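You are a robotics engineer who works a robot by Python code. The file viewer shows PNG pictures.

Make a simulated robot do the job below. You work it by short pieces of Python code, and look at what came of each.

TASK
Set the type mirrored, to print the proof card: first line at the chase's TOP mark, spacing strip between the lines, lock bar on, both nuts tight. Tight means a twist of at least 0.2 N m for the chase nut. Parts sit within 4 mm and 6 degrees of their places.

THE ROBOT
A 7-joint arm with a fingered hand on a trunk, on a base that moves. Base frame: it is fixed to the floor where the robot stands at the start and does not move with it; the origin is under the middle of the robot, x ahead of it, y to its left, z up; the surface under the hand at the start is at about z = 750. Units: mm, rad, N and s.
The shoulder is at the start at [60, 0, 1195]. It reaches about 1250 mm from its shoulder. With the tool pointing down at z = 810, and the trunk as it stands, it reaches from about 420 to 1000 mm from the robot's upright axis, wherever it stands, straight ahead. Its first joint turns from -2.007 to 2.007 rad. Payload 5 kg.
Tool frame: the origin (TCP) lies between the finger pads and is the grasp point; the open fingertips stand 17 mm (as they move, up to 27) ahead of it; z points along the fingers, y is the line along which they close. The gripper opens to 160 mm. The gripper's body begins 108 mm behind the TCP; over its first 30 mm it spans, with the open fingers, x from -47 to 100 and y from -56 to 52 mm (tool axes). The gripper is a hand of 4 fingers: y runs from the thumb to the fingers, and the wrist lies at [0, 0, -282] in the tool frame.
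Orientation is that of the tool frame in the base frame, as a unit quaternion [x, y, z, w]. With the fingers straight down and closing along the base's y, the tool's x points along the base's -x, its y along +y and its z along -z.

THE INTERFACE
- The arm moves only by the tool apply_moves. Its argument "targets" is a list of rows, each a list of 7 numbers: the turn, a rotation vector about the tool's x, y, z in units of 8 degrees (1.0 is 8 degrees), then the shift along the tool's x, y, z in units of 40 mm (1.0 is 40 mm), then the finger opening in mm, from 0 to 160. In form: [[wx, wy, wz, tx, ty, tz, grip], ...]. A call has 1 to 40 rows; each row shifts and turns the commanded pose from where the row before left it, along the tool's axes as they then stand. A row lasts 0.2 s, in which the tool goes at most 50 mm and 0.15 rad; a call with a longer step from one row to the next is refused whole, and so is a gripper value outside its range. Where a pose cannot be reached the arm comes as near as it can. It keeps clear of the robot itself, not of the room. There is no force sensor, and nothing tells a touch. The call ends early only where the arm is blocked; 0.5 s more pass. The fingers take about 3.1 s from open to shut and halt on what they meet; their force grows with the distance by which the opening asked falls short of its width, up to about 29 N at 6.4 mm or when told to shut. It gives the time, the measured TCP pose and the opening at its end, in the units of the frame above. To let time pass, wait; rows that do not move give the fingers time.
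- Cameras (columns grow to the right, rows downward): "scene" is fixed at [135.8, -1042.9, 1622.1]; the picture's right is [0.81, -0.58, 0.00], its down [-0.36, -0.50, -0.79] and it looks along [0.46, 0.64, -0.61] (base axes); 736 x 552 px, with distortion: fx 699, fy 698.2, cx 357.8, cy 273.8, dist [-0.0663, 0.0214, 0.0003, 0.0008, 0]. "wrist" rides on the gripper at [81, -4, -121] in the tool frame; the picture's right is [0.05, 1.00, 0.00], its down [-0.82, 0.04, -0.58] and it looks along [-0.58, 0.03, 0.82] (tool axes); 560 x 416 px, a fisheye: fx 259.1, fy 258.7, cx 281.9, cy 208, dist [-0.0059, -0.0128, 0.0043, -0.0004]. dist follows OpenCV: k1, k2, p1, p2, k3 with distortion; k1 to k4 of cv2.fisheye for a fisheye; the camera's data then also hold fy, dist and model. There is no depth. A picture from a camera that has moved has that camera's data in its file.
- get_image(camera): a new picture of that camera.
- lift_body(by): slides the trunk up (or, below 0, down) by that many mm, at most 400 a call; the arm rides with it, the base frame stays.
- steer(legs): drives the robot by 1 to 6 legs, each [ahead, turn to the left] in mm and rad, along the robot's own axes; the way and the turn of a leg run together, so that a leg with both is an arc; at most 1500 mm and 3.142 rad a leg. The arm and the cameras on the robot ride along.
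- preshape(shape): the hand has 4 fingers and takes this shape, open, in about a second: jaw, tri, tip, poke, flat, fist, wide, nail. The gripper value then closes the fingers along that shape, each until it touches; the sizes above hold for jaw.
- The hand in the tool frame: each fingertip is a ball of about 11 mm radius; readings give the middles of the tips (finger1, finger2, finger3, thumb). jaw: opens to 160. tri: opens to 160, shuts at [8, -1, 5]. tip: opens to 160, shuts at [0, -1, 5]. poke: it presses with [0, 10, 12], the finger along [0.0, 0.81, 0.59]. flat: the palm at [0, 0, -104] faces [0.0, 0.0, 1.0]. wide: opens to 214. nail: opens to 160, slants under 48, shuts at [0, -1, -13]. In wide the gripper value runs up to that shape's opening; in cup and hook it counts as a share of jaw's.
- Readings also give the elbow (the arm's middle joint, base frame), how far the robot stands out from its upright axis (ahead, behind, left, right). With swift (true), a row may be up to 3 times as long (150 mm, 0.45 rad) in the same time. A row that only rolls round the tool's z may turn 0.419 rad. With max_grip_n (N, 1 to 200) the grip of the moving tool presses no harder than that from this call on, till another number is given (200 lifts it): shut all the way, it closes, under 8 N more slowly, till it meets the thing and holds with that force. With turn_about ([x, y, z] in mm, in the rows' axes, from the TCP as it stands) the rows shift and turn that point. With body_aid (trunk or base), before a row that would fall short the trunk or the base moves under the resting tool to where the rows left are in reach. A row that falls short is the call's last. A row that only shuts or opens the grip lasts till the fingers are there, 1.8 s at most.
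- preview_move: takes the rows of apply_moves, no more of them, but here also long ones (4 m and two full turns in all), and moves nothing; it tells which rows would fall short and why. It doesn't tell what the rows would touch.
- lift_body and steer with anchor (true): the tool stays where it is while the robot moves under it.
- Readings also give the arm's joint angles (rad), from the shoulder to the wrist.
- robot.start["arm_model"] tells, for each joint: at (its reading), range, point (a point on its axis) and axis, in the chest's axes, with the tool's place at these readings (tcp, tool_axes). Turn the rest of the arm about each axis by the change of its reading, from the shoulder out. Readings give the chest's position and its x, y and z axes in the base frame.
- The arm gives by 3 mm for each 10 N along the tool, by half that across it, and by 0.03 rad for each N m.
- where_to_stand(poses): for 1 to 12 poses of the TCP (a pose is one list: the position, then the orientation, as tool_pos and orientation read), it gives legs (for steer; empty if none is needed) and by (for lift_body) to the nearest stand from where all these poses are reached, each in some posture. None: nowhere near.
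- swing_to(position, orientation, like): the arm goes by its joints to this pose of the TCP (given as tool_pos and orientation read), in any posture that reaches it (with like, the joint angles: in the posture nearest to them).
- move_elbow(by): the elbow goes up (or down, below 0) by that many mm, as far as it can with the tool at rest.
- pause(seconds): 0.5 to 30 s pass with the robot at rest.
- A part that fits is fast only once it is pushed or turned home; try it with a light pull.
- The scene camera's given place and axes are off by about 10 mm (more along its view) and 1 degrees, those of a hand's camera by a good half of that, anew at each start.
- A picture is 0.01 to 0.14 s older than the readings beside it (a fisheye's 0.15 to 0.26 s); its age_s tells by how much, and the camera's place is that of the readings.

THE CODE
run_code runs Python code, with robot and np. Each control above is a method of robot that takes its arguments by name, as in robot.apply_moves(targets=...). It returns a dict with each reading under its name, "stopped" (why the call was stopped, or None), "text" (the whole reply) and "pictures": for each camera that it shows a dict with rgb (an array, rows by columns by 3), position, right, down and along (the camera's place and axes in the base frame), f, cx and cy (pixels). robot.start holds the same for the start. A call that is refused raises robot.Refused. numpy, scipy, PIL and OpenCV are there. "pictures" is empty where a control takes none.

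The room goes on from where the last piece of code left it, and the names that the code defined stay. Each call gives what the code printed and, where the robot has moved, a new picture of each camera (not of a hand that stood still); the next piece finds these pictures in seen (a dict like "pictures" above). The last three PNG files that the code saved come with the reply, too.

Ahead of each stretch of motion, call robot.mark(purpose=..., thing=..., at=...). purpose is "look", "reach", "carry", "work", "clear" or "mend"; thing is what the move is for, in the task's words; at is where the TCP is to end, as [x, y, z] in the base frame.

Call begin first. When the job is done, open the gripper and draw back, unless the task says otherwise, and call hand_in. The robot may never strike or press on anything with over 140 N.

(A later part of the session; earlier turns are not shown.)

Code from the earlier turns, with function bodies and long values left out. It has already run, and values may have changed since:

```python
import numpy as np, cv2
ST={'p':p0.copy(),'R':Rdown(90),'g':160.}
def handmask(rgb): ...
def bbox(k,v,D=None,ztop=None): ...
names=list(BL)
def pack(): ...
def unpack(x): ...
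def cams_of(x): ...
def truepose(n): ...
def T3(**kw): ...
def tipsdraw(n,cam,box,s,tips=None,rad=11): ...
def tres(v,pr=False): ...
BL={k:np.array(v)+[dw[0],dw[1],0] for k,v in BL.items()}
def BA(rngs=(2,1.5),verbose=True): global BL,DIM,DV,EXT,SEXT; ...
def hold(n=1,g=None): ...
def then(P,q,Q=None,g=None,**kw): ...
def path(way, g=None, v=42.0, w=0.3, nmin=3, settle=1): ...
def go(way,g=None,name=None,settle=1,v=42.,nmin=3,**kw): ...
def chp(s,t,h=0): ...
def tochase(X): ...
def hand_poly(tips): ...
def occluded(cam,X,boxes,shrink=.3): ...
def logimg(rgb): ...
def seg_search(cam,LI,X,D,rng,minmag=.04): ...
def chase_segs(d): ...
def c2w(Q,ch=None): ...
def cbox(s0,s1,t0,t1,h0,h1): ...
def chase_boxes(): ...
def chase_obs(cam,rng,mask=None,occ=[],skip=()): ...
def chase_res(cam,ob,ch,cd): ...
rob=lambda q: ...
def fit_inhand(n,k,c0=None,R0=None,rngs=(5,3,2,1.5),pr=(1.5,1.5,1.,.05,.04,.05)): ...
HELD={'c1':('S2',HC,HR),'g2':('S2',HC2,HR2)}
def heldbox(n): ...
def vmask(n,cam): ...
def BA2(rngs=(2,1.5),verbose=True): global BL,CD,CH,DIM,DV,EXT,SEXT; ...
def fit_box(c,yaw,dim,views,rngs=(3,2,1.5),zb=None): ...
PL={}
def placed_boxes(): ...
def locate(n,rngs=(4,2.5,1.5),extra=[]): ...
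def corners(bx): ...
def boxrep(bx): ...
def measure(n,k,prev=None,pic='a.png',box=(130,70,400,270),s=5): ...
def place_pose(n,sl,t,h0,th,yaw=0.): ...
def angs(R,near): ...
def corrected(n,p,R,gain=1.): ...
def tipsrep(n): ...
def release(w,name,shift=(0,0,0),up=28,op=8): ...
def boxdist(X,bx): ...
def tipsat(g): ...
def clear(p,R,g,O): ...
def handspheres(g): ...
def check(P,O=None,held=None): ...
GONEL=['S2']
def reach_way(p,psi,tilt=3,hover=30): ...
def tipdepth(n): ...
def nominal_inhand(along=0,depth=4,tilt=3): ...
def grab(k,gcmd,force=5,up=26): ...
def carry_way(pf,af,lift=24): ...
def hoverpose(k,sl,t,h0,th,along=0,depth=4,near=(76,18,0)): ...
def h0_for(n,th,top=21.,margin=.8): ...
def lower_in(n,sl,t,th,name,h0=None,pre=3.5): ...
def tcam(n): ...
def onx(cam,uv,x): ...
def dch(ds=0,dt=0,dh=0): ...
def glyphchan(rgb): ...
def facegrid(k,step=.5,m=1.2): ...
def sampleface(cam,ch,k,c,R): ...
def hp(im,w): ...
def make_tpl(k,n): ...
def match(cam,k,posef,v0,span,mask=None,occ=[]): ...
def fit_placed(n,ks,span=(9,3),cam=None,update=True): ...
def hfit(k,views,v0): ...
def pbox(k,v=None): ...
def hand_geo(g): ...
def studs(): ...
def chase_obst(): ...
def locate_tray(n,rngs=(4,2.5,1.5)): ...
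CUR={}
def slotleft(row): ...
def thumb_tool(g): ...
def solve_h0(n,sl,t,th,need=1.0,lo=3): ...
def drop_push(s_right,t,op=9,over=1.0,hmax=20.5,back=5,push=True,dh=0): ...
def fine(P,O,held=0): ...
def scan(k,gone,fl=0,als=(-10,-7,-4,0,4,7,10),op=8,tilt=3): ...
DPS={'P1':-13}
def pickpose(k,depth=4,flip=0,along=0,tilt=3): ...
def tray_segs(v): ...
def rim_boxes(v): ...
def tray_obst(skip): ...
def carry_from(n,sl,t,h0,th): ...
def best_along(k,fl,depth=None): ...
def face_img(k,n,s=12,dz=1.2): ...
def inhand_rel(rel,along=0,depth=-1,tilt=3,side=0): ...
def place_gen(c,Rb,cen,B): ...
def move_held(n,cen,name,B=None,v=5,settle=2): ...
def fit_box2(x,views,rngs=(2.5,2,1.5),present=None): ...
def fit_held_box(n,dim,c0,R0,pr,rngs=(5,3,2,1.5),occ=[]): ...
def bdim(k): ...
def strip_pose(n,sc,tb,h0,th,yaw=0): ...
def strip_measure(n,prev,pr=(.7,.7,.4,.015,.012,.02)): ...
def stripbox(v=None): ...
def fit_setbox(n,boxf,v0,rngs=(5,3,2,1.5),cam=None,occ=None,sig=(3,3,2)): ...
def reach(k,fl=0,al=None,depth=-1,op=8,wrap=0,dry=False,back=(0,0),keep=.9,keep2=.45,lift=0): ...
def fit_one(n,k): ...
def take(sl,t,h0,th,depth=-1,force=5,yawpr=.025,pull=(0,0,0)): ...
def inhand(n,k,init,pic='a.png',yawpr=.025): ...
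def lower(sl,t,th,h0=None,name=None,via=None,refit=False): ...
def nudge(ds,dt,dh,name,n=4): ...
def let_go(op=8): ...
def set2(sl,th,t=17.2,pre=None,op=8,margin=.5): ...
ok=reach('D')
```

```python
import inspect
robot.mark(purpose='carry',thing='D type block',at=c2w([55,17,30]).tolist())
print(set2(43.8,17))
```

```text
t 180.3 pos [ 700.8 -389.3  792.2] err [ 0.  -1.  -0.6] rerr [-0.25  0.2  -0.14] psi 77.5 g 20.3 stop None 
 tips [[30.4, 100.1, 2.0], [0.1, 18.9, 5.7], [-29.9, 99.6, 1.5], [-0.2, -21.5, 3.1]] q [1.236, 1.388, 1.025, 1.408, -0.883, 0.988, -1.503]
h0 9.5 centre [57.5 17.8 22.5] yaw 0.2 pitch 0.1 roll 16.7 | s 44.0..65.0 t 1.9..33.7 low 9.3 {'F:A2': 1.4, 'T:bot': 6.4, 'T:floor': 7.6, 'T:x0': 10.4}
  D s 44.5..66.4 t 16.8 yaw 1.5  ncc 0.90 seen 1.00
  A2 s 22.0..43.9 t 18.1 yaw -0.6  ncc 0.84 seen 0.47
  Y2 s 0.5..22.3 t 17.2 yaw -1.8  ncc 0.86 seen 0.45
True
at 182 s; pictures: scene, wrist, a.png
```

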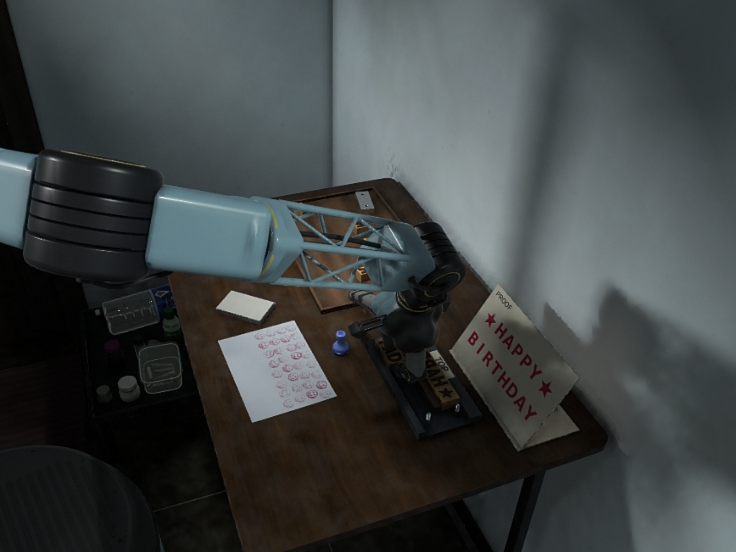

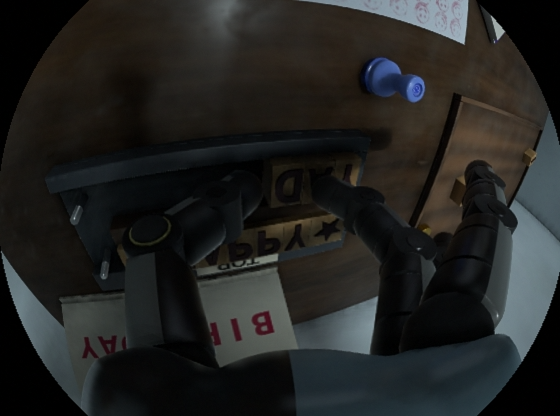

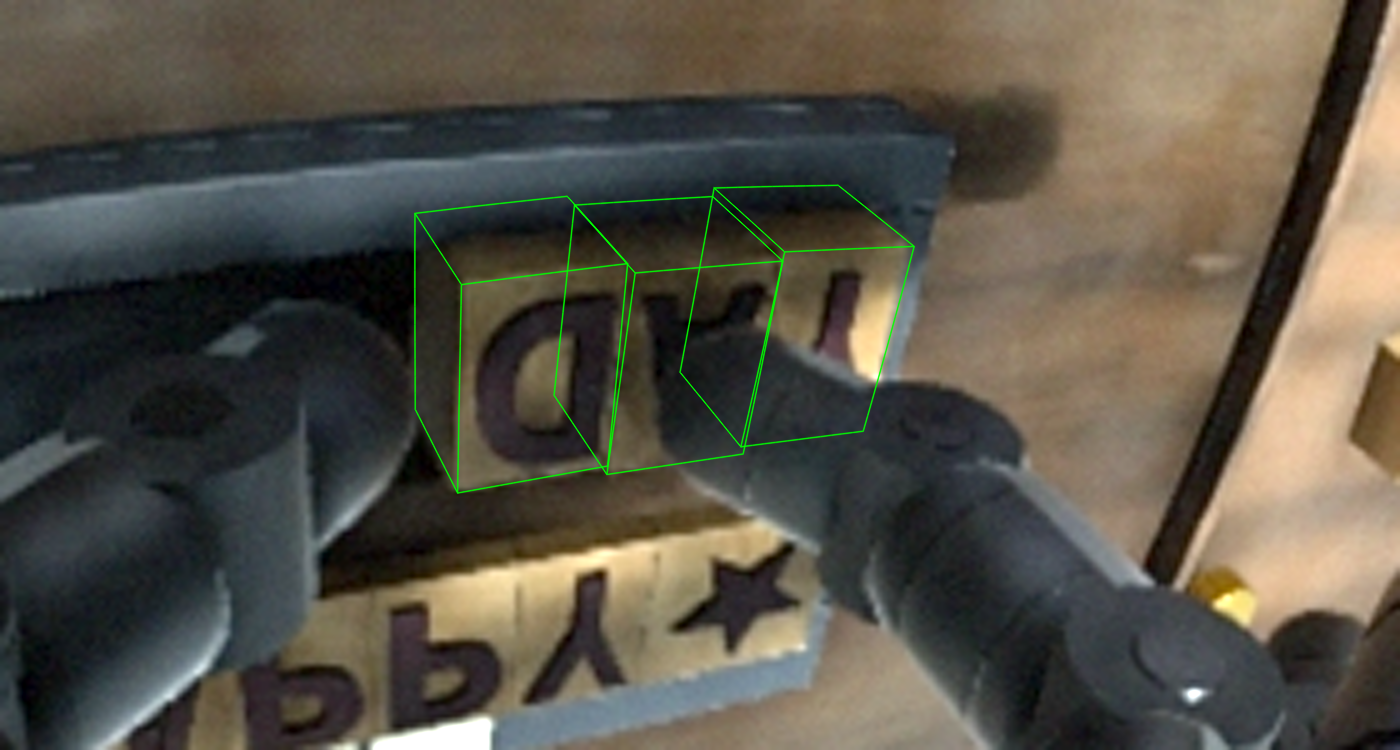

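```python
print({k:BL[k].round(1) for k in names if k not in GONEL}, DPS, ST['ang'])
for d in (0,-9):
    DPS['H2']=d
    reach('H2',fl=1,dry=True)
```

```text
{'B': array([ 845.2, -107.3,   59.9]), 'R': array([ 811.7, -148.1,   -3.1]), 'O': array([885. , -70. , -16.1]), 'N': array([900.5,  -7.7, -12.5]), 'T': array([954.1, -98. ,  -0.8]), 'E': array([ 925.9, -146.2,  -14.2]), 'H2': array([ 919.7, -210.6,   24. ]), 'I': array([828.7, 128.1,  98.6])} {'P1': -5, 'S1': 90, 'Y2': -9} [77.04798294 19.58922213  1.765469  ]
H2 along 0 psi -66 rows 24 {'wall': 6, 'stamp': 52, 'card': 67} {'wall': 16, 'nut0': 36, 'rim0': 44, 'rim3': 50, 'E': 61} | {'F:rim3': 4.6, 'F:rim0': 8.9, 'T:E': 16.0, 'T:nut0': 29.5} | {'T:D': 21.2, 'T:A2': 25.1, 'T:Y1': 25.5, 'T:S2': 25.6}
every row is in reach
fingertips at the last pose, as now bent (base frame): [[996.0, -312.0, 800.0], [929.0, -235.0, 775.0], [941.0, -335.0, 800.0], [908.0, -186.0, 774.0]]
H2 along 0 psi -75 rows 25 {'wall': 19, 'stamp': 53, 'card': 56} {'wall': 26, 'nut0': 37, 'rim0': 44, 'rim3': 51, 'card': 56} | {'F:rim0': 7.2, 'F:rim3': 7.6, 'T:E': 13.4, 'T:rim3': 27.4} | {'T:D': 21.2, 'T:A2': 25.4, 'T:Y1': 25.4, 'T:S2': 25.4}
every row is in reach
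fingertips at the last pose, as now bent (base frame): [[980.0, -322.0, 800.0], [926.0, -236.0, 775.0], [922.0, -337.0, 800.0], [912.0, -184.0, 775.0]]
at 182 s; pictures: scene, wrist
```

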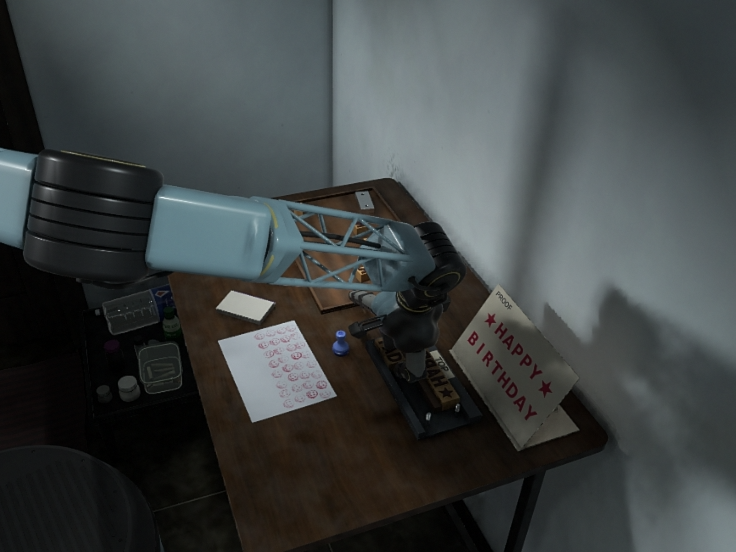

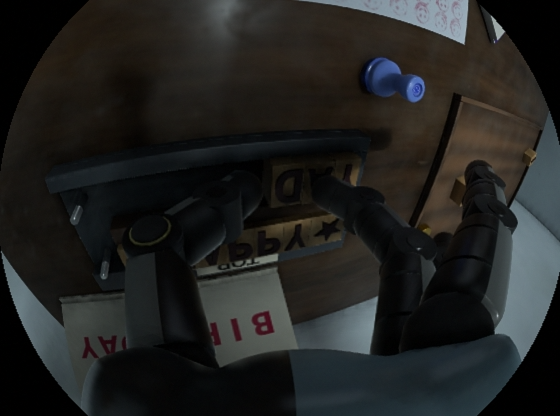

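```python
DPS['H2']=-7
ok=reach('H2',fl=1);print(ok)
```

```text
H2 along 0 psi -73 rows 25 {'wall': 16, 'stamp': 52, 'card': 59} {'wall': 23, 'nut0': 37, 'rim0': 44, 'rim3': 51, 'E': 57} | {'F:rim3': 6.9, 'F:rim0': 7.5, 'T:E': 13.9, 'T:rim3': 28.1} | {'T:D': 21.2, 'T:Y1': 25.4, 'T:S2': 25.4, 'T:A2': 25.5}
t 187.2 pos [ 918.7 -212.8  779.6] err [-1.1 -2.1 -1.6] rerr [ 0.22  0.01 -0.36] psi -73.3 g 30.6 stop None 
 tips [[30.1, 124.0, -14.3], [0.1, 24.9, 6.3], [-30.0, 124.5, -16.1], [0.4, -27.6, 3.3]] q [0.387, 1.279, 0.351, 0.983, -0.48, 0.927, 1.29]
refit [ 0.2  0.  -0.5]
pts 213 DV [-0.4  0.3  2.4] true-want [ 1.8 -2.5  0.4] tips in block [[2.3, 28.0, 1.3], [-4.3, -24.1, 1.7]]
True
at 187 s; pictures: scene, wrist, b.png
```

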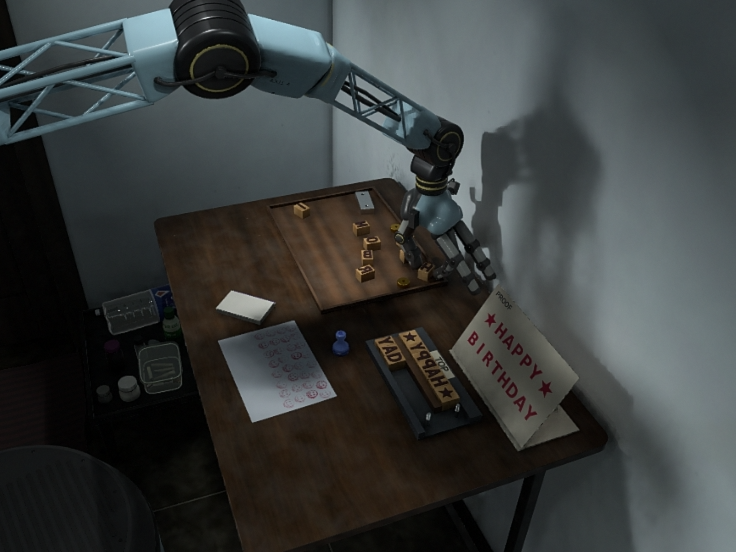

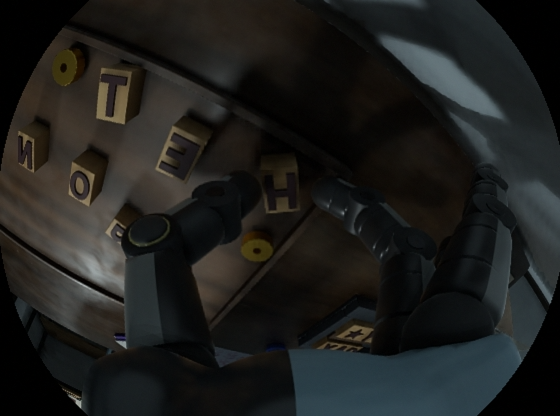

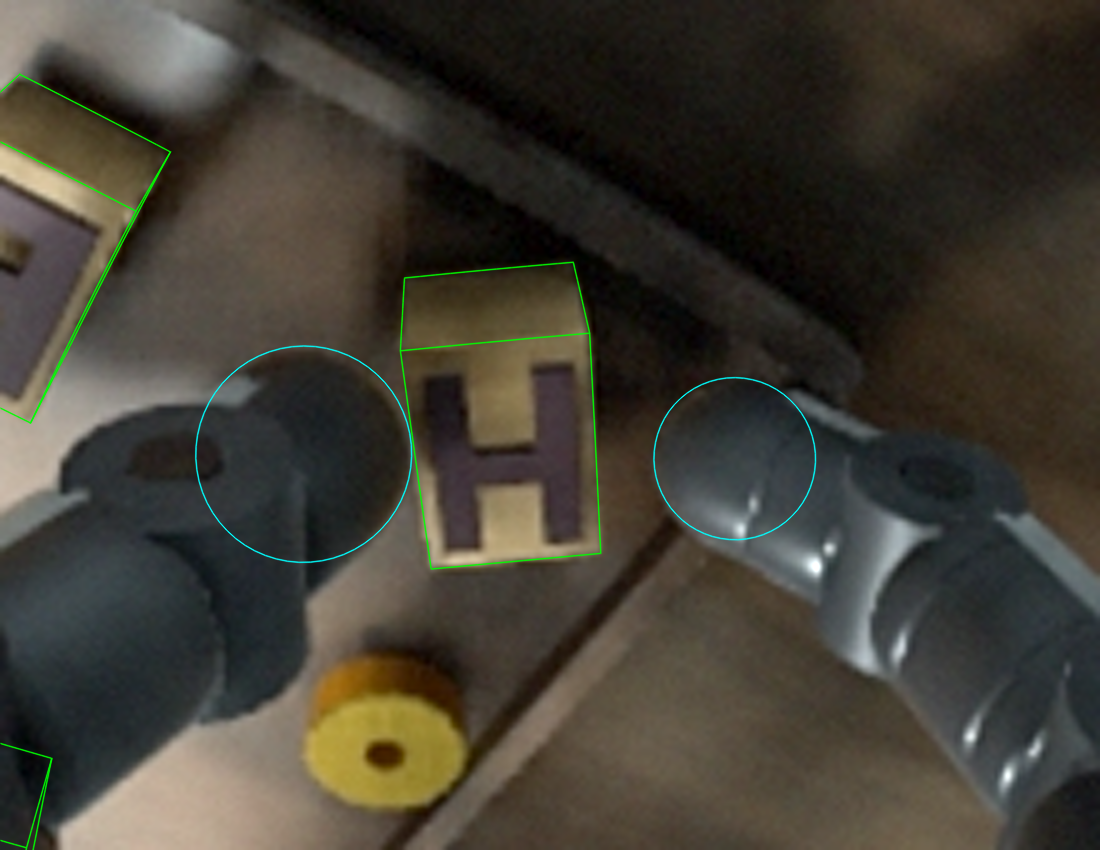

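```python
print(take(slotleft(2)+3,17.2,17,16,yawpr=.08,pull=(-15,0,0)))
```

```text
rows 25 {'wall': 18, 'stamp': 52, 'card': 80} {'wall': 20, 'P2': 30, 'Y1': 30, 'D': 31, 'S2': 31} {'F:D': 10.8, 'T:x0': 12.2, 'T:bot': 14.1, 'T:floor': 17.3}
grip 21.7
t 193.9 pos [ 697.8 -415.1  800.7] err [-1.3 -1.4 -0.7] rerr [ 0.13  0.01 -0.28] psi 75.9 g 20.2 stop None 
 tips [[29.6, 98.7, 1.4], [0.9, 19.2, 5.9], [-30.2, 99.7, 2.2], [-0.6, -22.9, 3.6]] q [1.234, 1.396, 1.033, 1.34, -0.871, 1.059, -1.524]
H2c dev [-0.5 -0.2 -0.6] [ 0.6  0.4 -5. ] DV [ 0.4 -1.   0.6] true-cmd [-1.2 -2.2 -0.1] tips [[0.6, 19.9, 0.3], [-1.6, -22.2, -0.1]]
   centre [83.6 17.4 31.1] yaw 4.7 pitch -1.2 roll 15.3 | s 69.0..92.6 t 0.6..34.1 low 17.8
   {'F:D': 10.7, 'T:x0': 12.9, 'T:bot': 13.4, 'T:floor': 17.2}
True
at 194 s; pictures: scene, wrist, a.png
```

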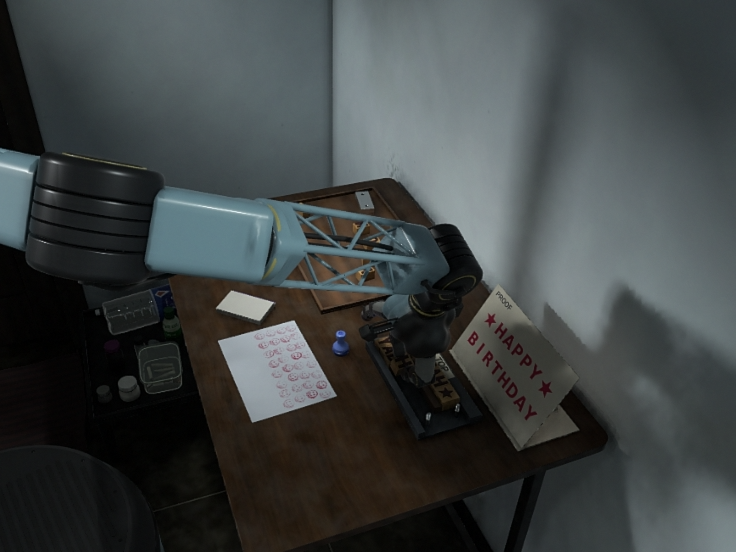

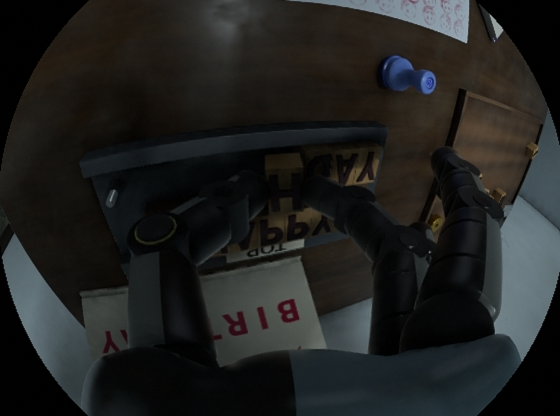

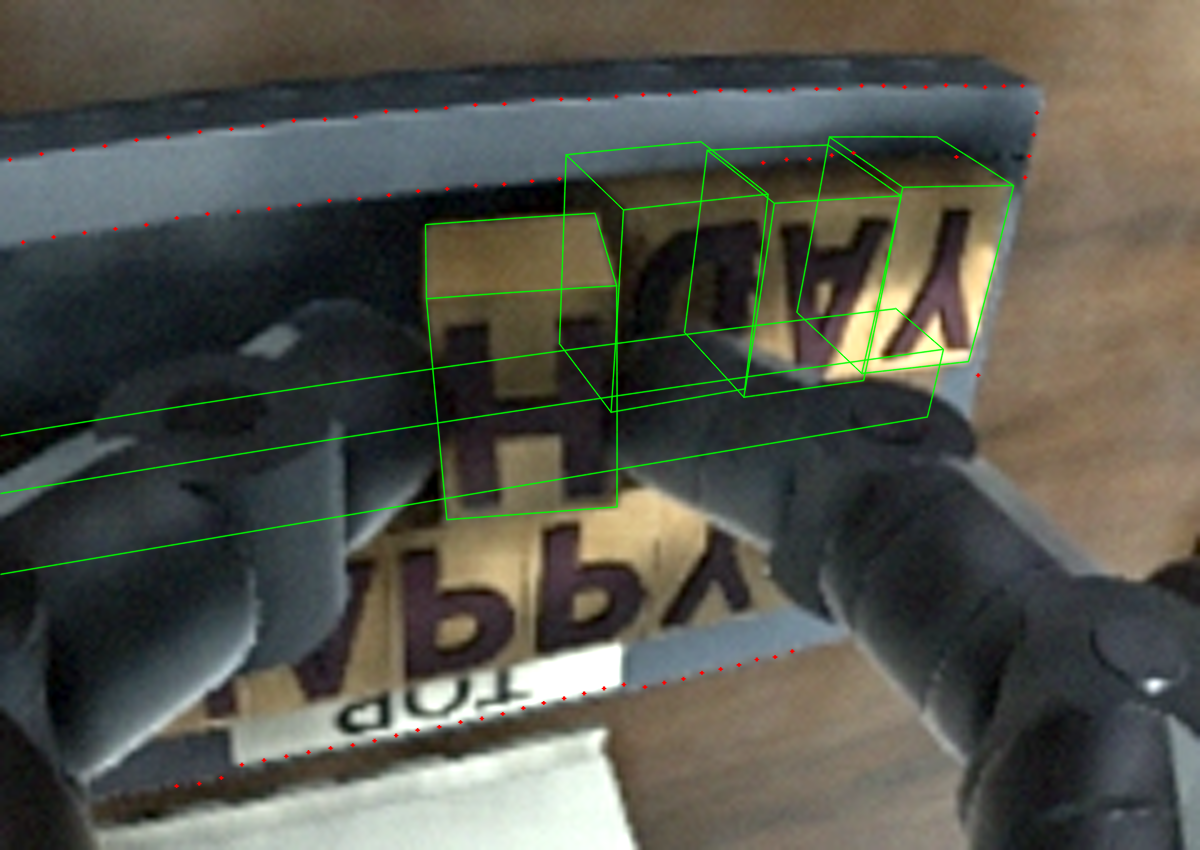

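```python
print(set2(65.8,17))
```

```text
t 195.1 pos [ 698.4 -410.4  790.8] err [-1.5 -0.5 -1.1] rerr [-0.05 -0.28  0.01] psi 71.2 g 20.0 stop None 
 tips [[29.6, 98.7, 1.4], [-0.2, 18.3, 5.7], [-30.2, 99.7, 2.2], [-0.6, -22.9, 3.6]] q [1.234, 1.408, 1.025, 1.337, -0.846, 1.038, -1.468]
h0 8.5 centre [79.6 17.6 21.2] yaw 0.2 pitch -0.3 roll 16.9 | s 66.0..87.0 t 1.8..33.6 low 7.9 {'F:D': 1.3, 'T:floor': 6.6, 'T:bot': 7.1, 'T:x0': 8.2}
  H2 s 66.9..88.8 t 17.0 yaw 1.5  ncc 0.86 seen 1.00
  D s 44.3..66.1 t 16.7 yaw -2.5  ncc 0.59 seen 0.68 (poor)
  A2 s 21.7..43.5 t 18.2 yaw 0.4  ncc 0.84 seen 0.69
  Y2 s -0.1..21.8 t 17.0 yaw -0.6  ncc 0.87 seen 1.00
True
at 197 s; pictures: scene, wrist, a.png
```

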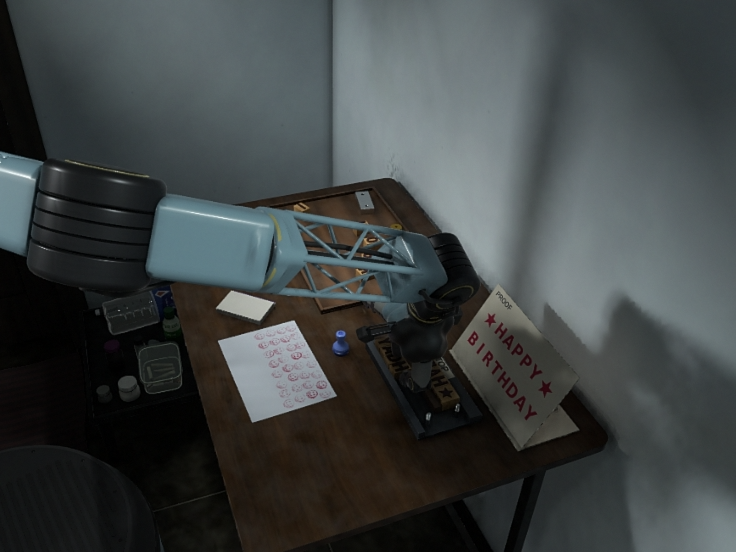

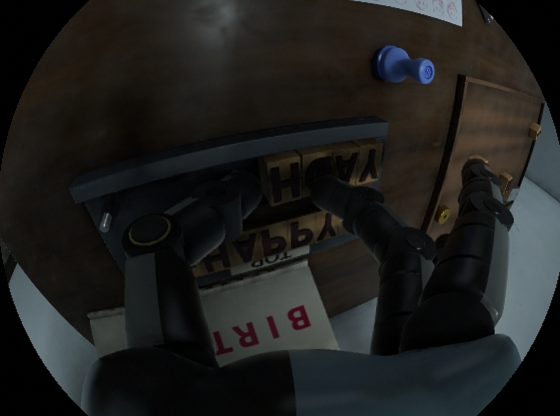

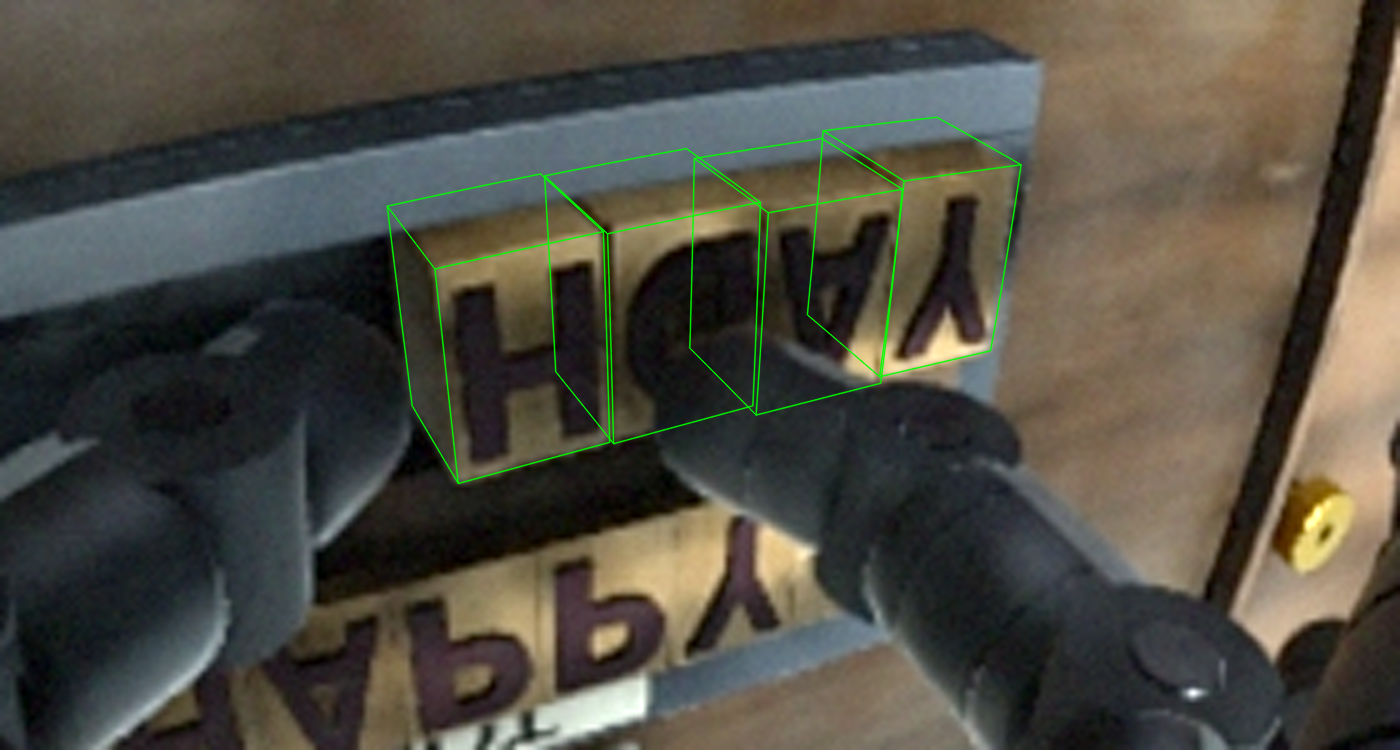

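```python
for al in (None,3,5):
    reach('T',fl=0,al=al,dry=True)
```

```text
T along 1.5 psi 89 rows 15 {'wall': 44, 'stamp': 60, 'card': 76} {'E': 27, 'nut0': 40, 'O': 45, 'rim3': 48, 'rim0': 48} | {'T:E': 3.9, 'T:rim3': 5.0, 'F:nut1': 5.8, 'F:rim3': 17.2} | {'T:H2': 18.3, 'T:D': 21.8, 'T:P2': 23.6, 'T:S2': 24.7}
every row is in reach
fingertips at the last pose, as now bent (base frame): [[927.0, 24.0, 800.0], [955.0, -73.0, 776.0], [987.0, 24.0, 801.0], [955.0, -126.0, 775.0]]
T along 3 psi 89 rows 15 {'wall': 42, 'stamp': 60, 'card': 76} {'E': 27, 'nut0': 41, 'O': 46, 'rim3': 47, 'rim0': 48} | {'T:rim3': 3.6, 'T:E': 4.9, 'F:nut1': 5.8, 'F:rim3': 16.0} | {'T:H2': 18.3, 'T:D': 21.8, 'T:P2': 23.5, 'T:S2': 24.7}
every row is in reach
fingertips at the last pose, as now bent (base frame): [[928.0, 24.0, 800.0], [957.0, -73.0, 776.0], [988.0, 24.0, 801.0], [956.0, -126.0, 775.0]]
T along 5 psi 89 rows 15 {'wall': 41, 'stamp': 60, 'card': 75} {'E': 27, 'nut0': 41, 'rim3': 46, 'O': 47, 'rim0': 48} | {'T:rim3': 1.6, 'F:nut1': 5.8, 'T:E': 6.3, 'F:rim3': 14.4} | {'T:H2': 18.3, 'T:D': 21.8, 'T:P2': 23.4, 'T:S2': 24.7}
every row is in reach
fingertips at the last pose, as now bent (base frame): [[930.0, 24.0, 800.0], [959.0, -73.0, 776.0], [990.0, 24.0, 801.0], [958.0, -126.0, 775.0]]
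at 197 s; pictures: scene, wrist
```

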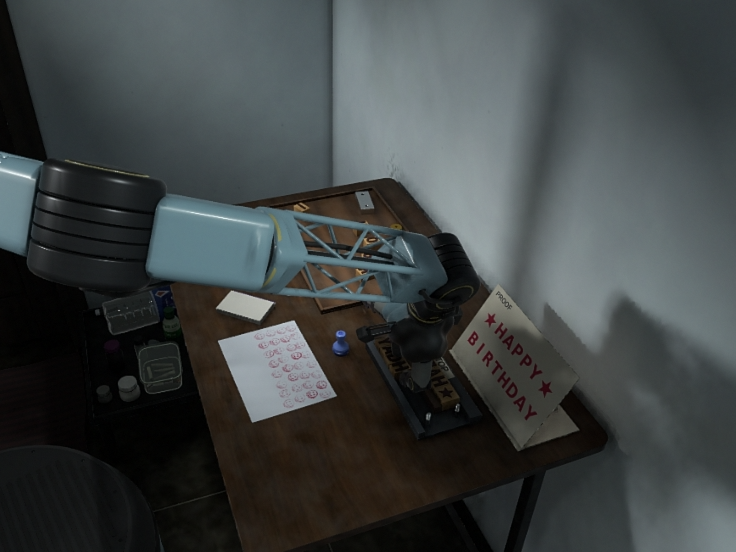

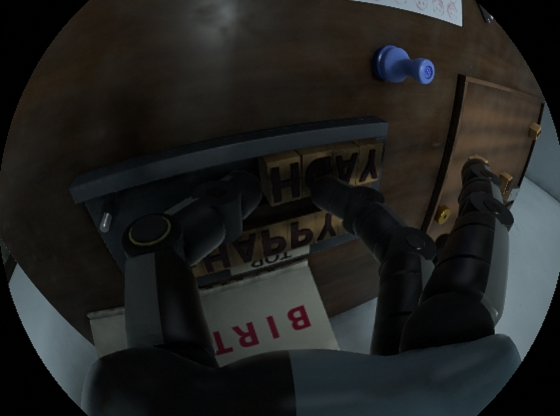

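```python
ok=reach('T',fl=0,al=1.5);print(ok)
if ok: print(take(slotleft(2)+3,17.2,17,16))
```

```text
T along 1.5 psi 89 rows 15 {'wall': 44, 'stamp': 60, 'card': 76} {'E': 27, 'nut0': 40, 'O': 45, 'rim3': 48, 'rim0': 48} | {'T:E': 3.9, 'T:rim3': 5.0, 'F:nut1': 5.8, 'F:rim3': 17.2} | {'T:H2': 18.3, 'T:D': 21.8, 'T:P2': 23.6, 'T:S2': 24.7}
t 200.2 pos [955.  -98.8 780.2] err [-0.6 -0.8 -1. ] rerr [-0.02  0.14 -0.  ] psi 89.2 g 29.9 stop None 
 tips [[30.1, 124.9, -15.0], [-0.2, 25.0, 5.9], [-29.6, 124.8, -15.4], [-0.4, -28.2, 3.9]] q [0.45, 1.471, 0.934, 0.841, -0.988, 1.175, -1.325]
refit [ 0.1  0.2 -0.1]
pts 238 DV [-0.5 -0.9 -1.6] true-want [-0.1 -2.2 -0.8] tips in block [[1.6, 23.1, 0.5], [1.8, -30.1, -0.2]]
True
rows 15 {'wall': 44, 'stamp': 52, 'card': 65} {'P1': 28, 'P2': 29, 'H2': 29, 'Y1': 30, 'S2': 31} {'T:x0': 10.6, 'F:H2': 10.7, 'T:bot': 15.6, 'T:floor': 17.1}
grip 19.5
t 204.7 pos [ 692.7 -435.6  798.9] err [-2.7  0.2 -2.3] rerr [0.15 0.16 0.21] psi 76.3 g 18.9 stop None 
 tips [[30.4, 106.2, 0.5], [-0.7, 19.1, 5.6], [-30.7, 99.8, 1.8], [0.4, -22.1, 3.6]] q [1.234, 1.386, 1.012, 1.302, -0.833, 1.077, -1.578]
Tc dev [-0.4  0.7  0.7] [-1.1  0.1 -0.8] DV [ 0.5 -2.1  1.9] true-cmd [-2.8 -2.  -0.2] tips [[2.5, 19.2, 1.1], [0.8, -22.0, 1.7]]
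   centre [105.   15.6  30. ] yaw 0.9 pitch -0.0 roll 17.2 | s 91.2..112.5 t -0.5..31.6 low 16.8
   {'F:H2': 10.5, 'T:x0': 12.9, 'T:bot': 13.3, 'T:floor': 16.8}
True
at 205 s; pictures: scene, wrist, b.png, a.png
```

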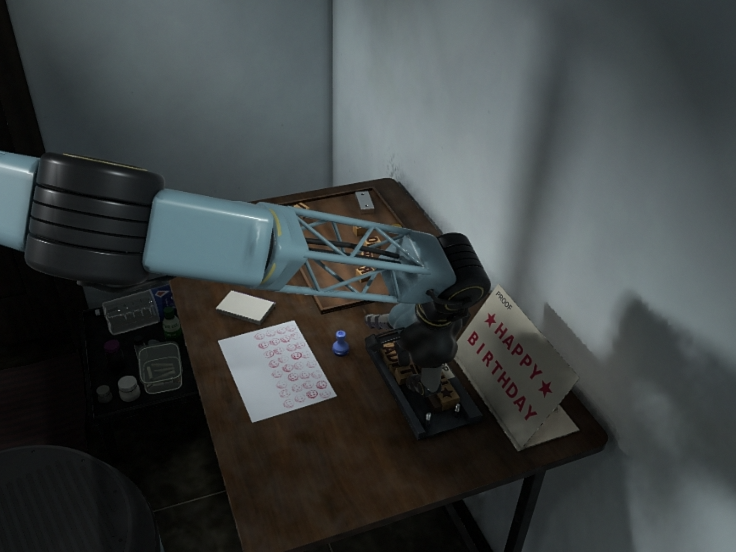

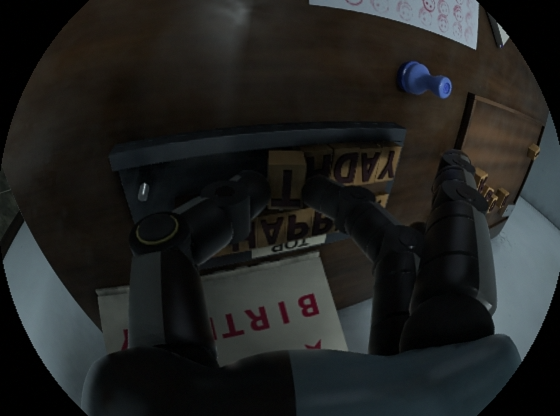

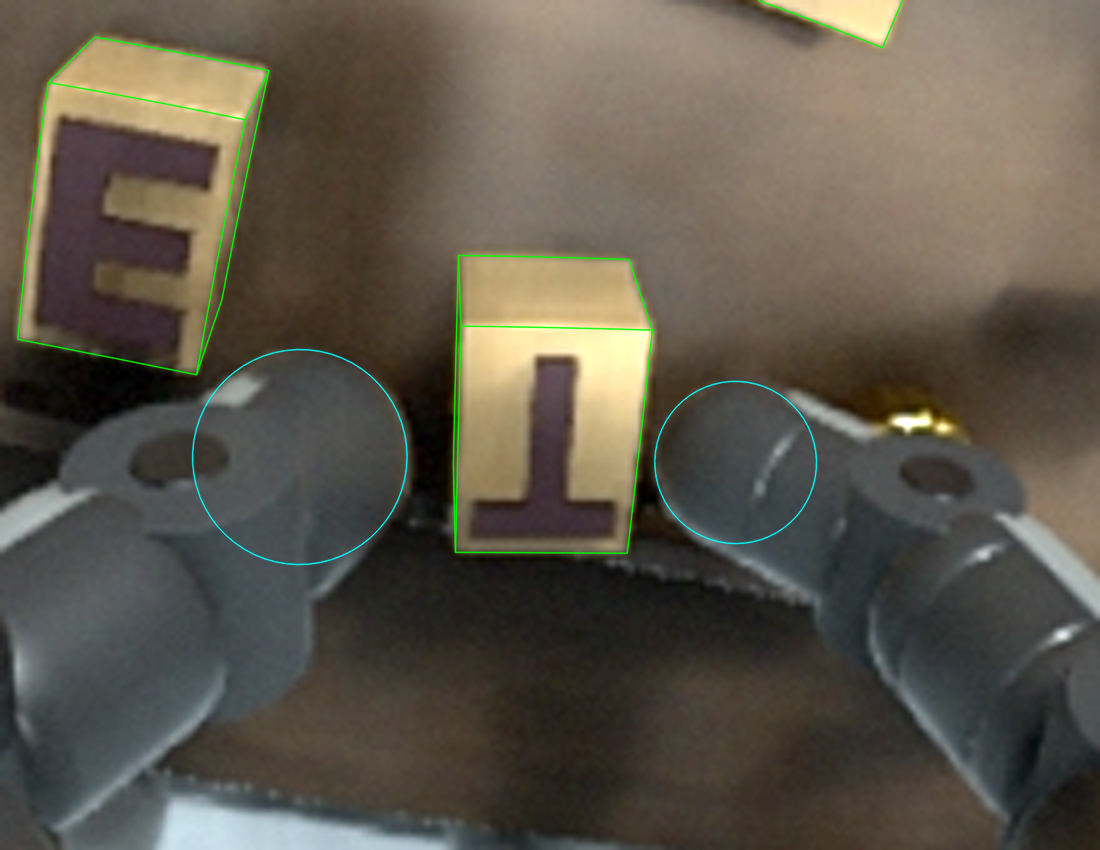

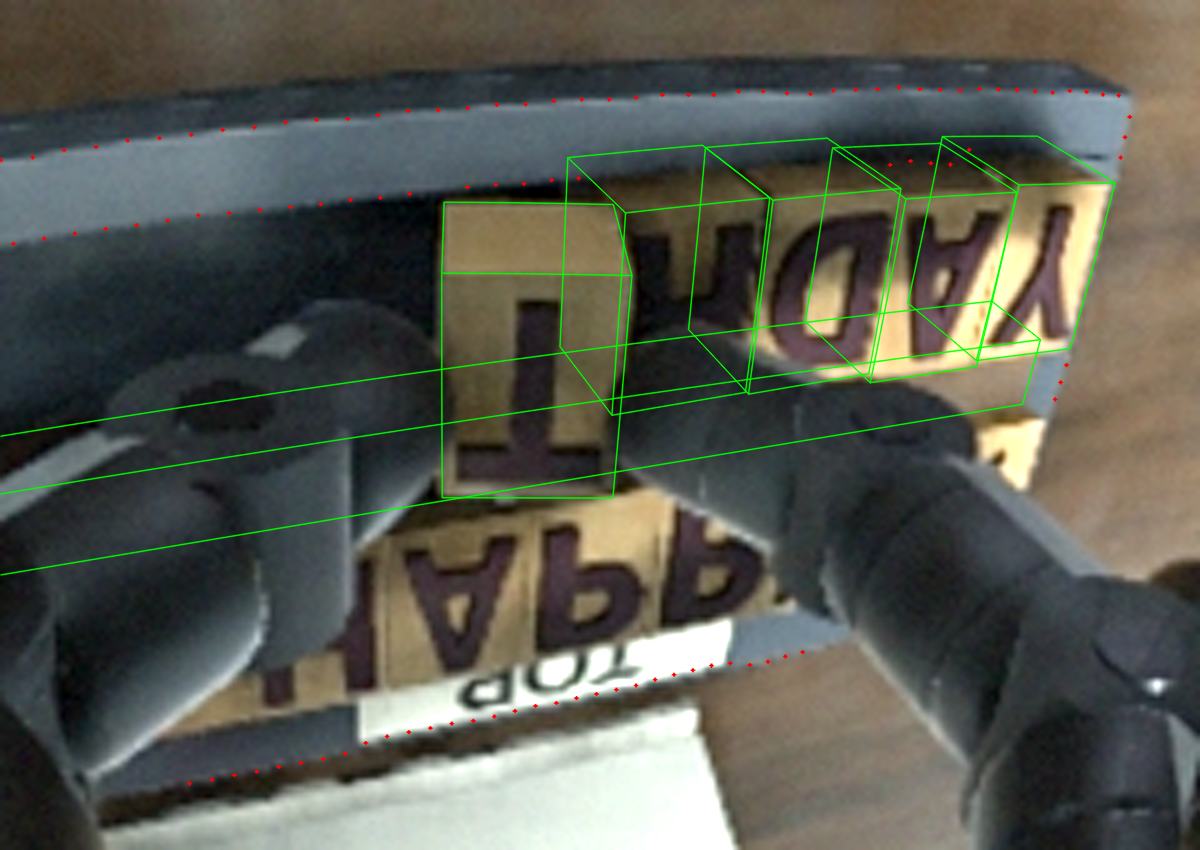

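```python
def set2(sl,th,t=17.2,pre=None,op=8,margin=.5,hi=None):
    n=CUR['last'];k=HELD[n][0];h0=solve_h0(n,sl,t,th)+margin;C0=corners(heldbox(n)[0]);cur=C0[:4,0].min()
    p,R=corrected(n,*place_pose(n,sl,t,h0,th));a=angs(R,ST['ang']);pre=max(0,min(cur,slotleft(2)+2.5)-sl) if pre is None else pre
    way=[(p+dch(pre,0,0),*a),(p,*a)] if pre>1 else [(p,*a)]
    if hi: way=[(p+dch(pre,0,hi-h0),*a)]+way
    n2=k+'d';r=go(way,name=n2,v=6);HELD[n2]=HELD[n];CUR['last']=n2;locate(n2);C=corners(heldbox(n2)[0])
    print('h0',h0,boxrep(heldbox(n2)[0]),fine([(*truepose(n2),bdim(k)[1]-2)],chase_obst()))
    if C[:,2].min()<h0+2.2 and 0<C[:4,1].min() and C[:4,1].max()<34.8: let_go(op);return True
    inhand(n2,k,HELD[n][1:]);return False
print(set2(87.8,17,hi=14))
```

```text
t 206.0 pos [ 696.9 -433.3  790.8] err [-0.9 -0.7 -1.6] rerr [-0.04 -0.27  0.09] psi 75.5 g 19.2 stop None 
 tips [[30.4, 106.2, 0.5], [-0.7, 19.1, 5.6], [-30.7, 99.8, 1.8], [0.4, -22.1, 3.6]] q [1.232, 1.4, 1.016, 1.306, -0.855, 1.058, -1.555]
h0 8.0 centre [102.1  18.9  20.9] yaw 0.1 pitch -0.4 roll 16.9 | s 88.5..109.5 t 3.1..34.9 low 7.6 {'F:H2': 1.2, 'T:x0': 4.9, 'T:floor': 7.8, 'T:bot': 11.4}
Td dev [ 0.7 -0.1  0.4] [-0.1  0.6  0.9] DV [ 0.4 -3.   0.6] true-cmd [-1.4 -3.1 -0.5] tips [[2.7, 19.4, 1.5], [1.6, -21.8, 2.3]]
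   centre [102.   18.2  20.4] yaw -0.6 pitch 0.4 roll 17.0 | s 88.4..109.6 t 2.2..34.2 low 7.1
   {'F:H2': 1.2, 'T:x0': 4.9, 'T:floor': 7.8, 'T:bot': 11.4}
False
at 206 s; pictures: scene, wrist, a.png
```

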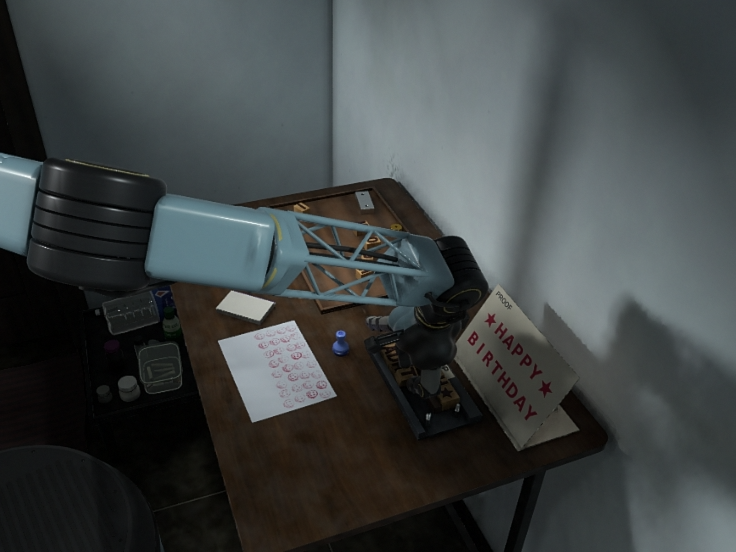

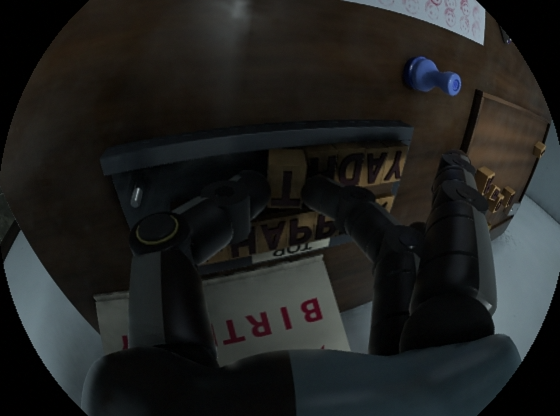

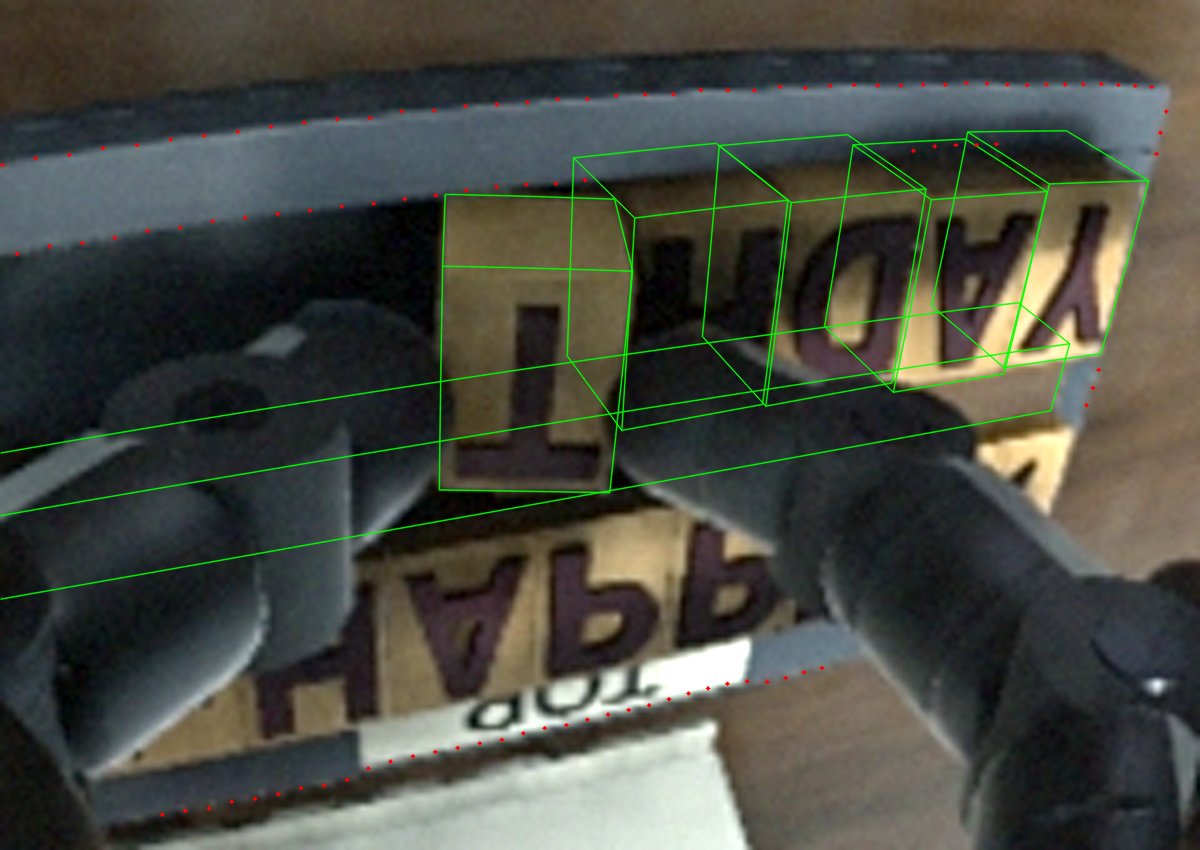

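```python
let_go()
for al in (None,):
    reach('R',fl=0,al=al,dry=True)
```

```text
T s 88.6..110.4 t 17.2 yaw -0.1  ncc 0.93 seen 1.00
  H2 s 66.5..88.3 t 17.2 yaw -2.3  ncc 0.69 seen 0.66 (poor)
  D s 44.8..66.7 t 17.7 yaw 7.8  ncc 0.79 seen 0.70
  A2 s 21.9..43.8 t 18.3 yaw 0.4  ncc 0.86 seen 0.94
  Y2 s 0.2..22.0 t 17.1 yaw -0.0  ncc 0.86 seen 1.00
R along 0 psi 87 rows 13 {'stamp': 52, 'card': 96, 'wall': 173} {'rim0': 42, 'B': 54, 'nut0': 57, 'O': 59, 'stamp': 67} | {'F:B': 5.8, 'T:rim0': 30.8, 'T:nut0': 32.8, 'T:B': 47.0} | {'T:T': 20.6, 'T:H2': 23.2, 'T:x0': 25.3, 'T:D': 26.1}
every row is in reach
fingertips at the last pose, as now bent (base frame): [[788.0, -32.0, 793.0], [813.0, -124.0, 775.0], [848.0, -28.0, 801.0], [810.0, -177.0, 774.0]]
at 208 s; pictures: scene, wrist, a.png
```

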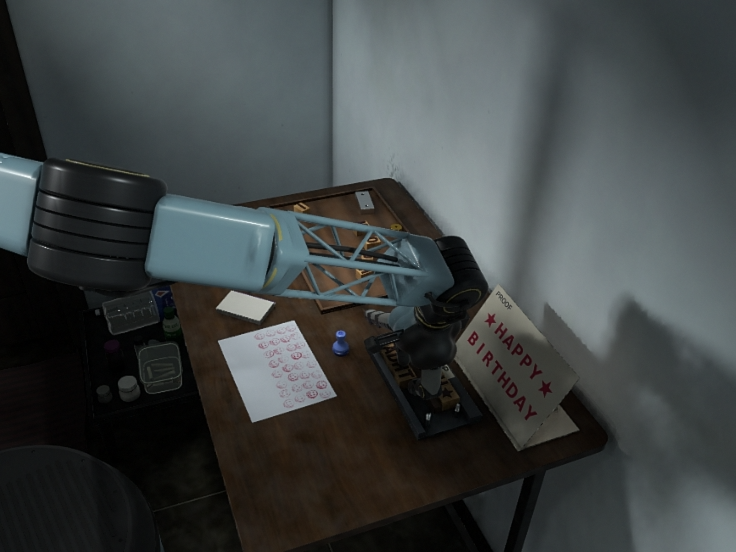

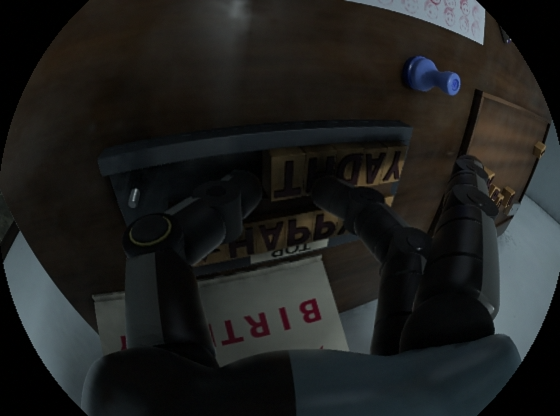

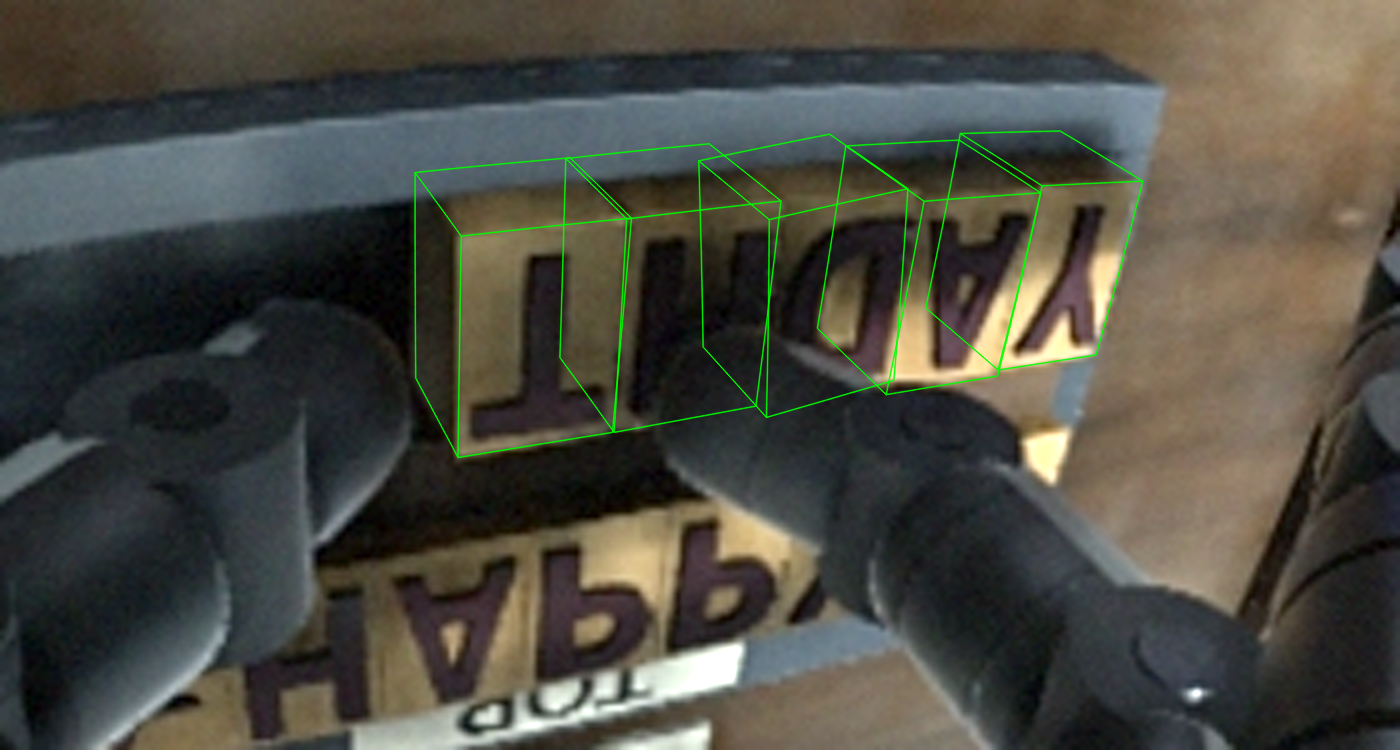

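```python
PL['D']=np.array([55.3,17.0,0]);PL['H2'][2]=0
sv=dict(PL)
for k,sl,prev in (('R',109.9,None),('I',131.9,'R'),('B',153.9,'I')):
    if prev: PL[prev]=np.array([sl-11+.3,17.2,0])
    for al in (0,4,8,11):
        HELD['tmp']=(k,*nominal_inhand(al,-1))
        out=[]
        for th in (17,14,11,8,4,0):
            h=solve_h0('tmp',sl,17.2,th)
            out.append((th,h))
        print(k,al,out)
PL.clear();PL.update(sv)
```

```text
R 0 [(17, np.float64(7.0)), (14, np.float64(8.5)), (11, np.float64(10.0)), (8, np.float64(12.0)), (4, np.float64(14.0)), (0, np.float64(16.0))]
R 4 [(17, np.float64(7.0)), (14, np.float64(8.5)), (11, np.float64(10.0)), (8, np.float64(12.0)), (4, np.float64(14.0)), (0, np.float64(16.0))]
R 8 [(17, np.float64(10.0)), (14, np.float64(9.0)), (11, np.float64(10.0)), (8, np.float64(12.0)), (4, np.float64(14.0)), (0, np.float64(16.0))]
R 11 [(17, np.float64(12.0)), (14, np.float64(11.0)), (11, np.float64(10.0)), (8, np.float64(12.0)), (4, np.float64(14.0)), (0, np.float64(16.0))]
I 0 [(17, np.float64(16.5)), (14, np.float64(14.0)), (11, np.float64(11.0)), (8, np.float64(12.0)), (4, np.float64(14.0)), (0, np.float64(16.0))]
I 4 [(17, np.float64(16.0)), (14, np.float64(13.0)), (11, np.float64(10.5)), (8, np.float64(12.0)), (4, np.float64(14.0)), (0, np.float64(16.0))]
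I 8 [(17, np.float64(13.5)), (14, np.float64(11.0)), (11, np.float64(10.0)), (8, np.float64(12.0)), (4, np.float64(14.0)), (0, np.float64(16.0))]
I 11 [(17, np.float64(12.0)), (14, np.float64(11.0)), (11, np.float64(10.0)), (8, np.float64(12.0)), (4, np.float64(14.0)), (0, np.float64(16.0))]
B 0 [(17, None), (14, None), (11, None), (8, None), (4, np.float64(28.5)), (0, np.float64(27.0))]
B 4 [(17, None), (14, None), (11, None), (8, None), (4, np.float64(28.5)), (0, np.float64(27.0))]
B 8 [(17, np.float64(26.0)), (14, np.float64(24.5)), (11, np.float64(23.5)), (8, np.float64(22.5)), (4, np.float64(21.5)), (0, np.float64(20.0))]
B 11 [(17, np.float64(23.0)), (14, np.float64(22.0)), (11, np.float64(21.0)), (8, np.float64(20.0)), (4, np.float64(18.5)), (0, np.float64(17.5))]
at 208 s; pictures: none, as the robot has not moved
```

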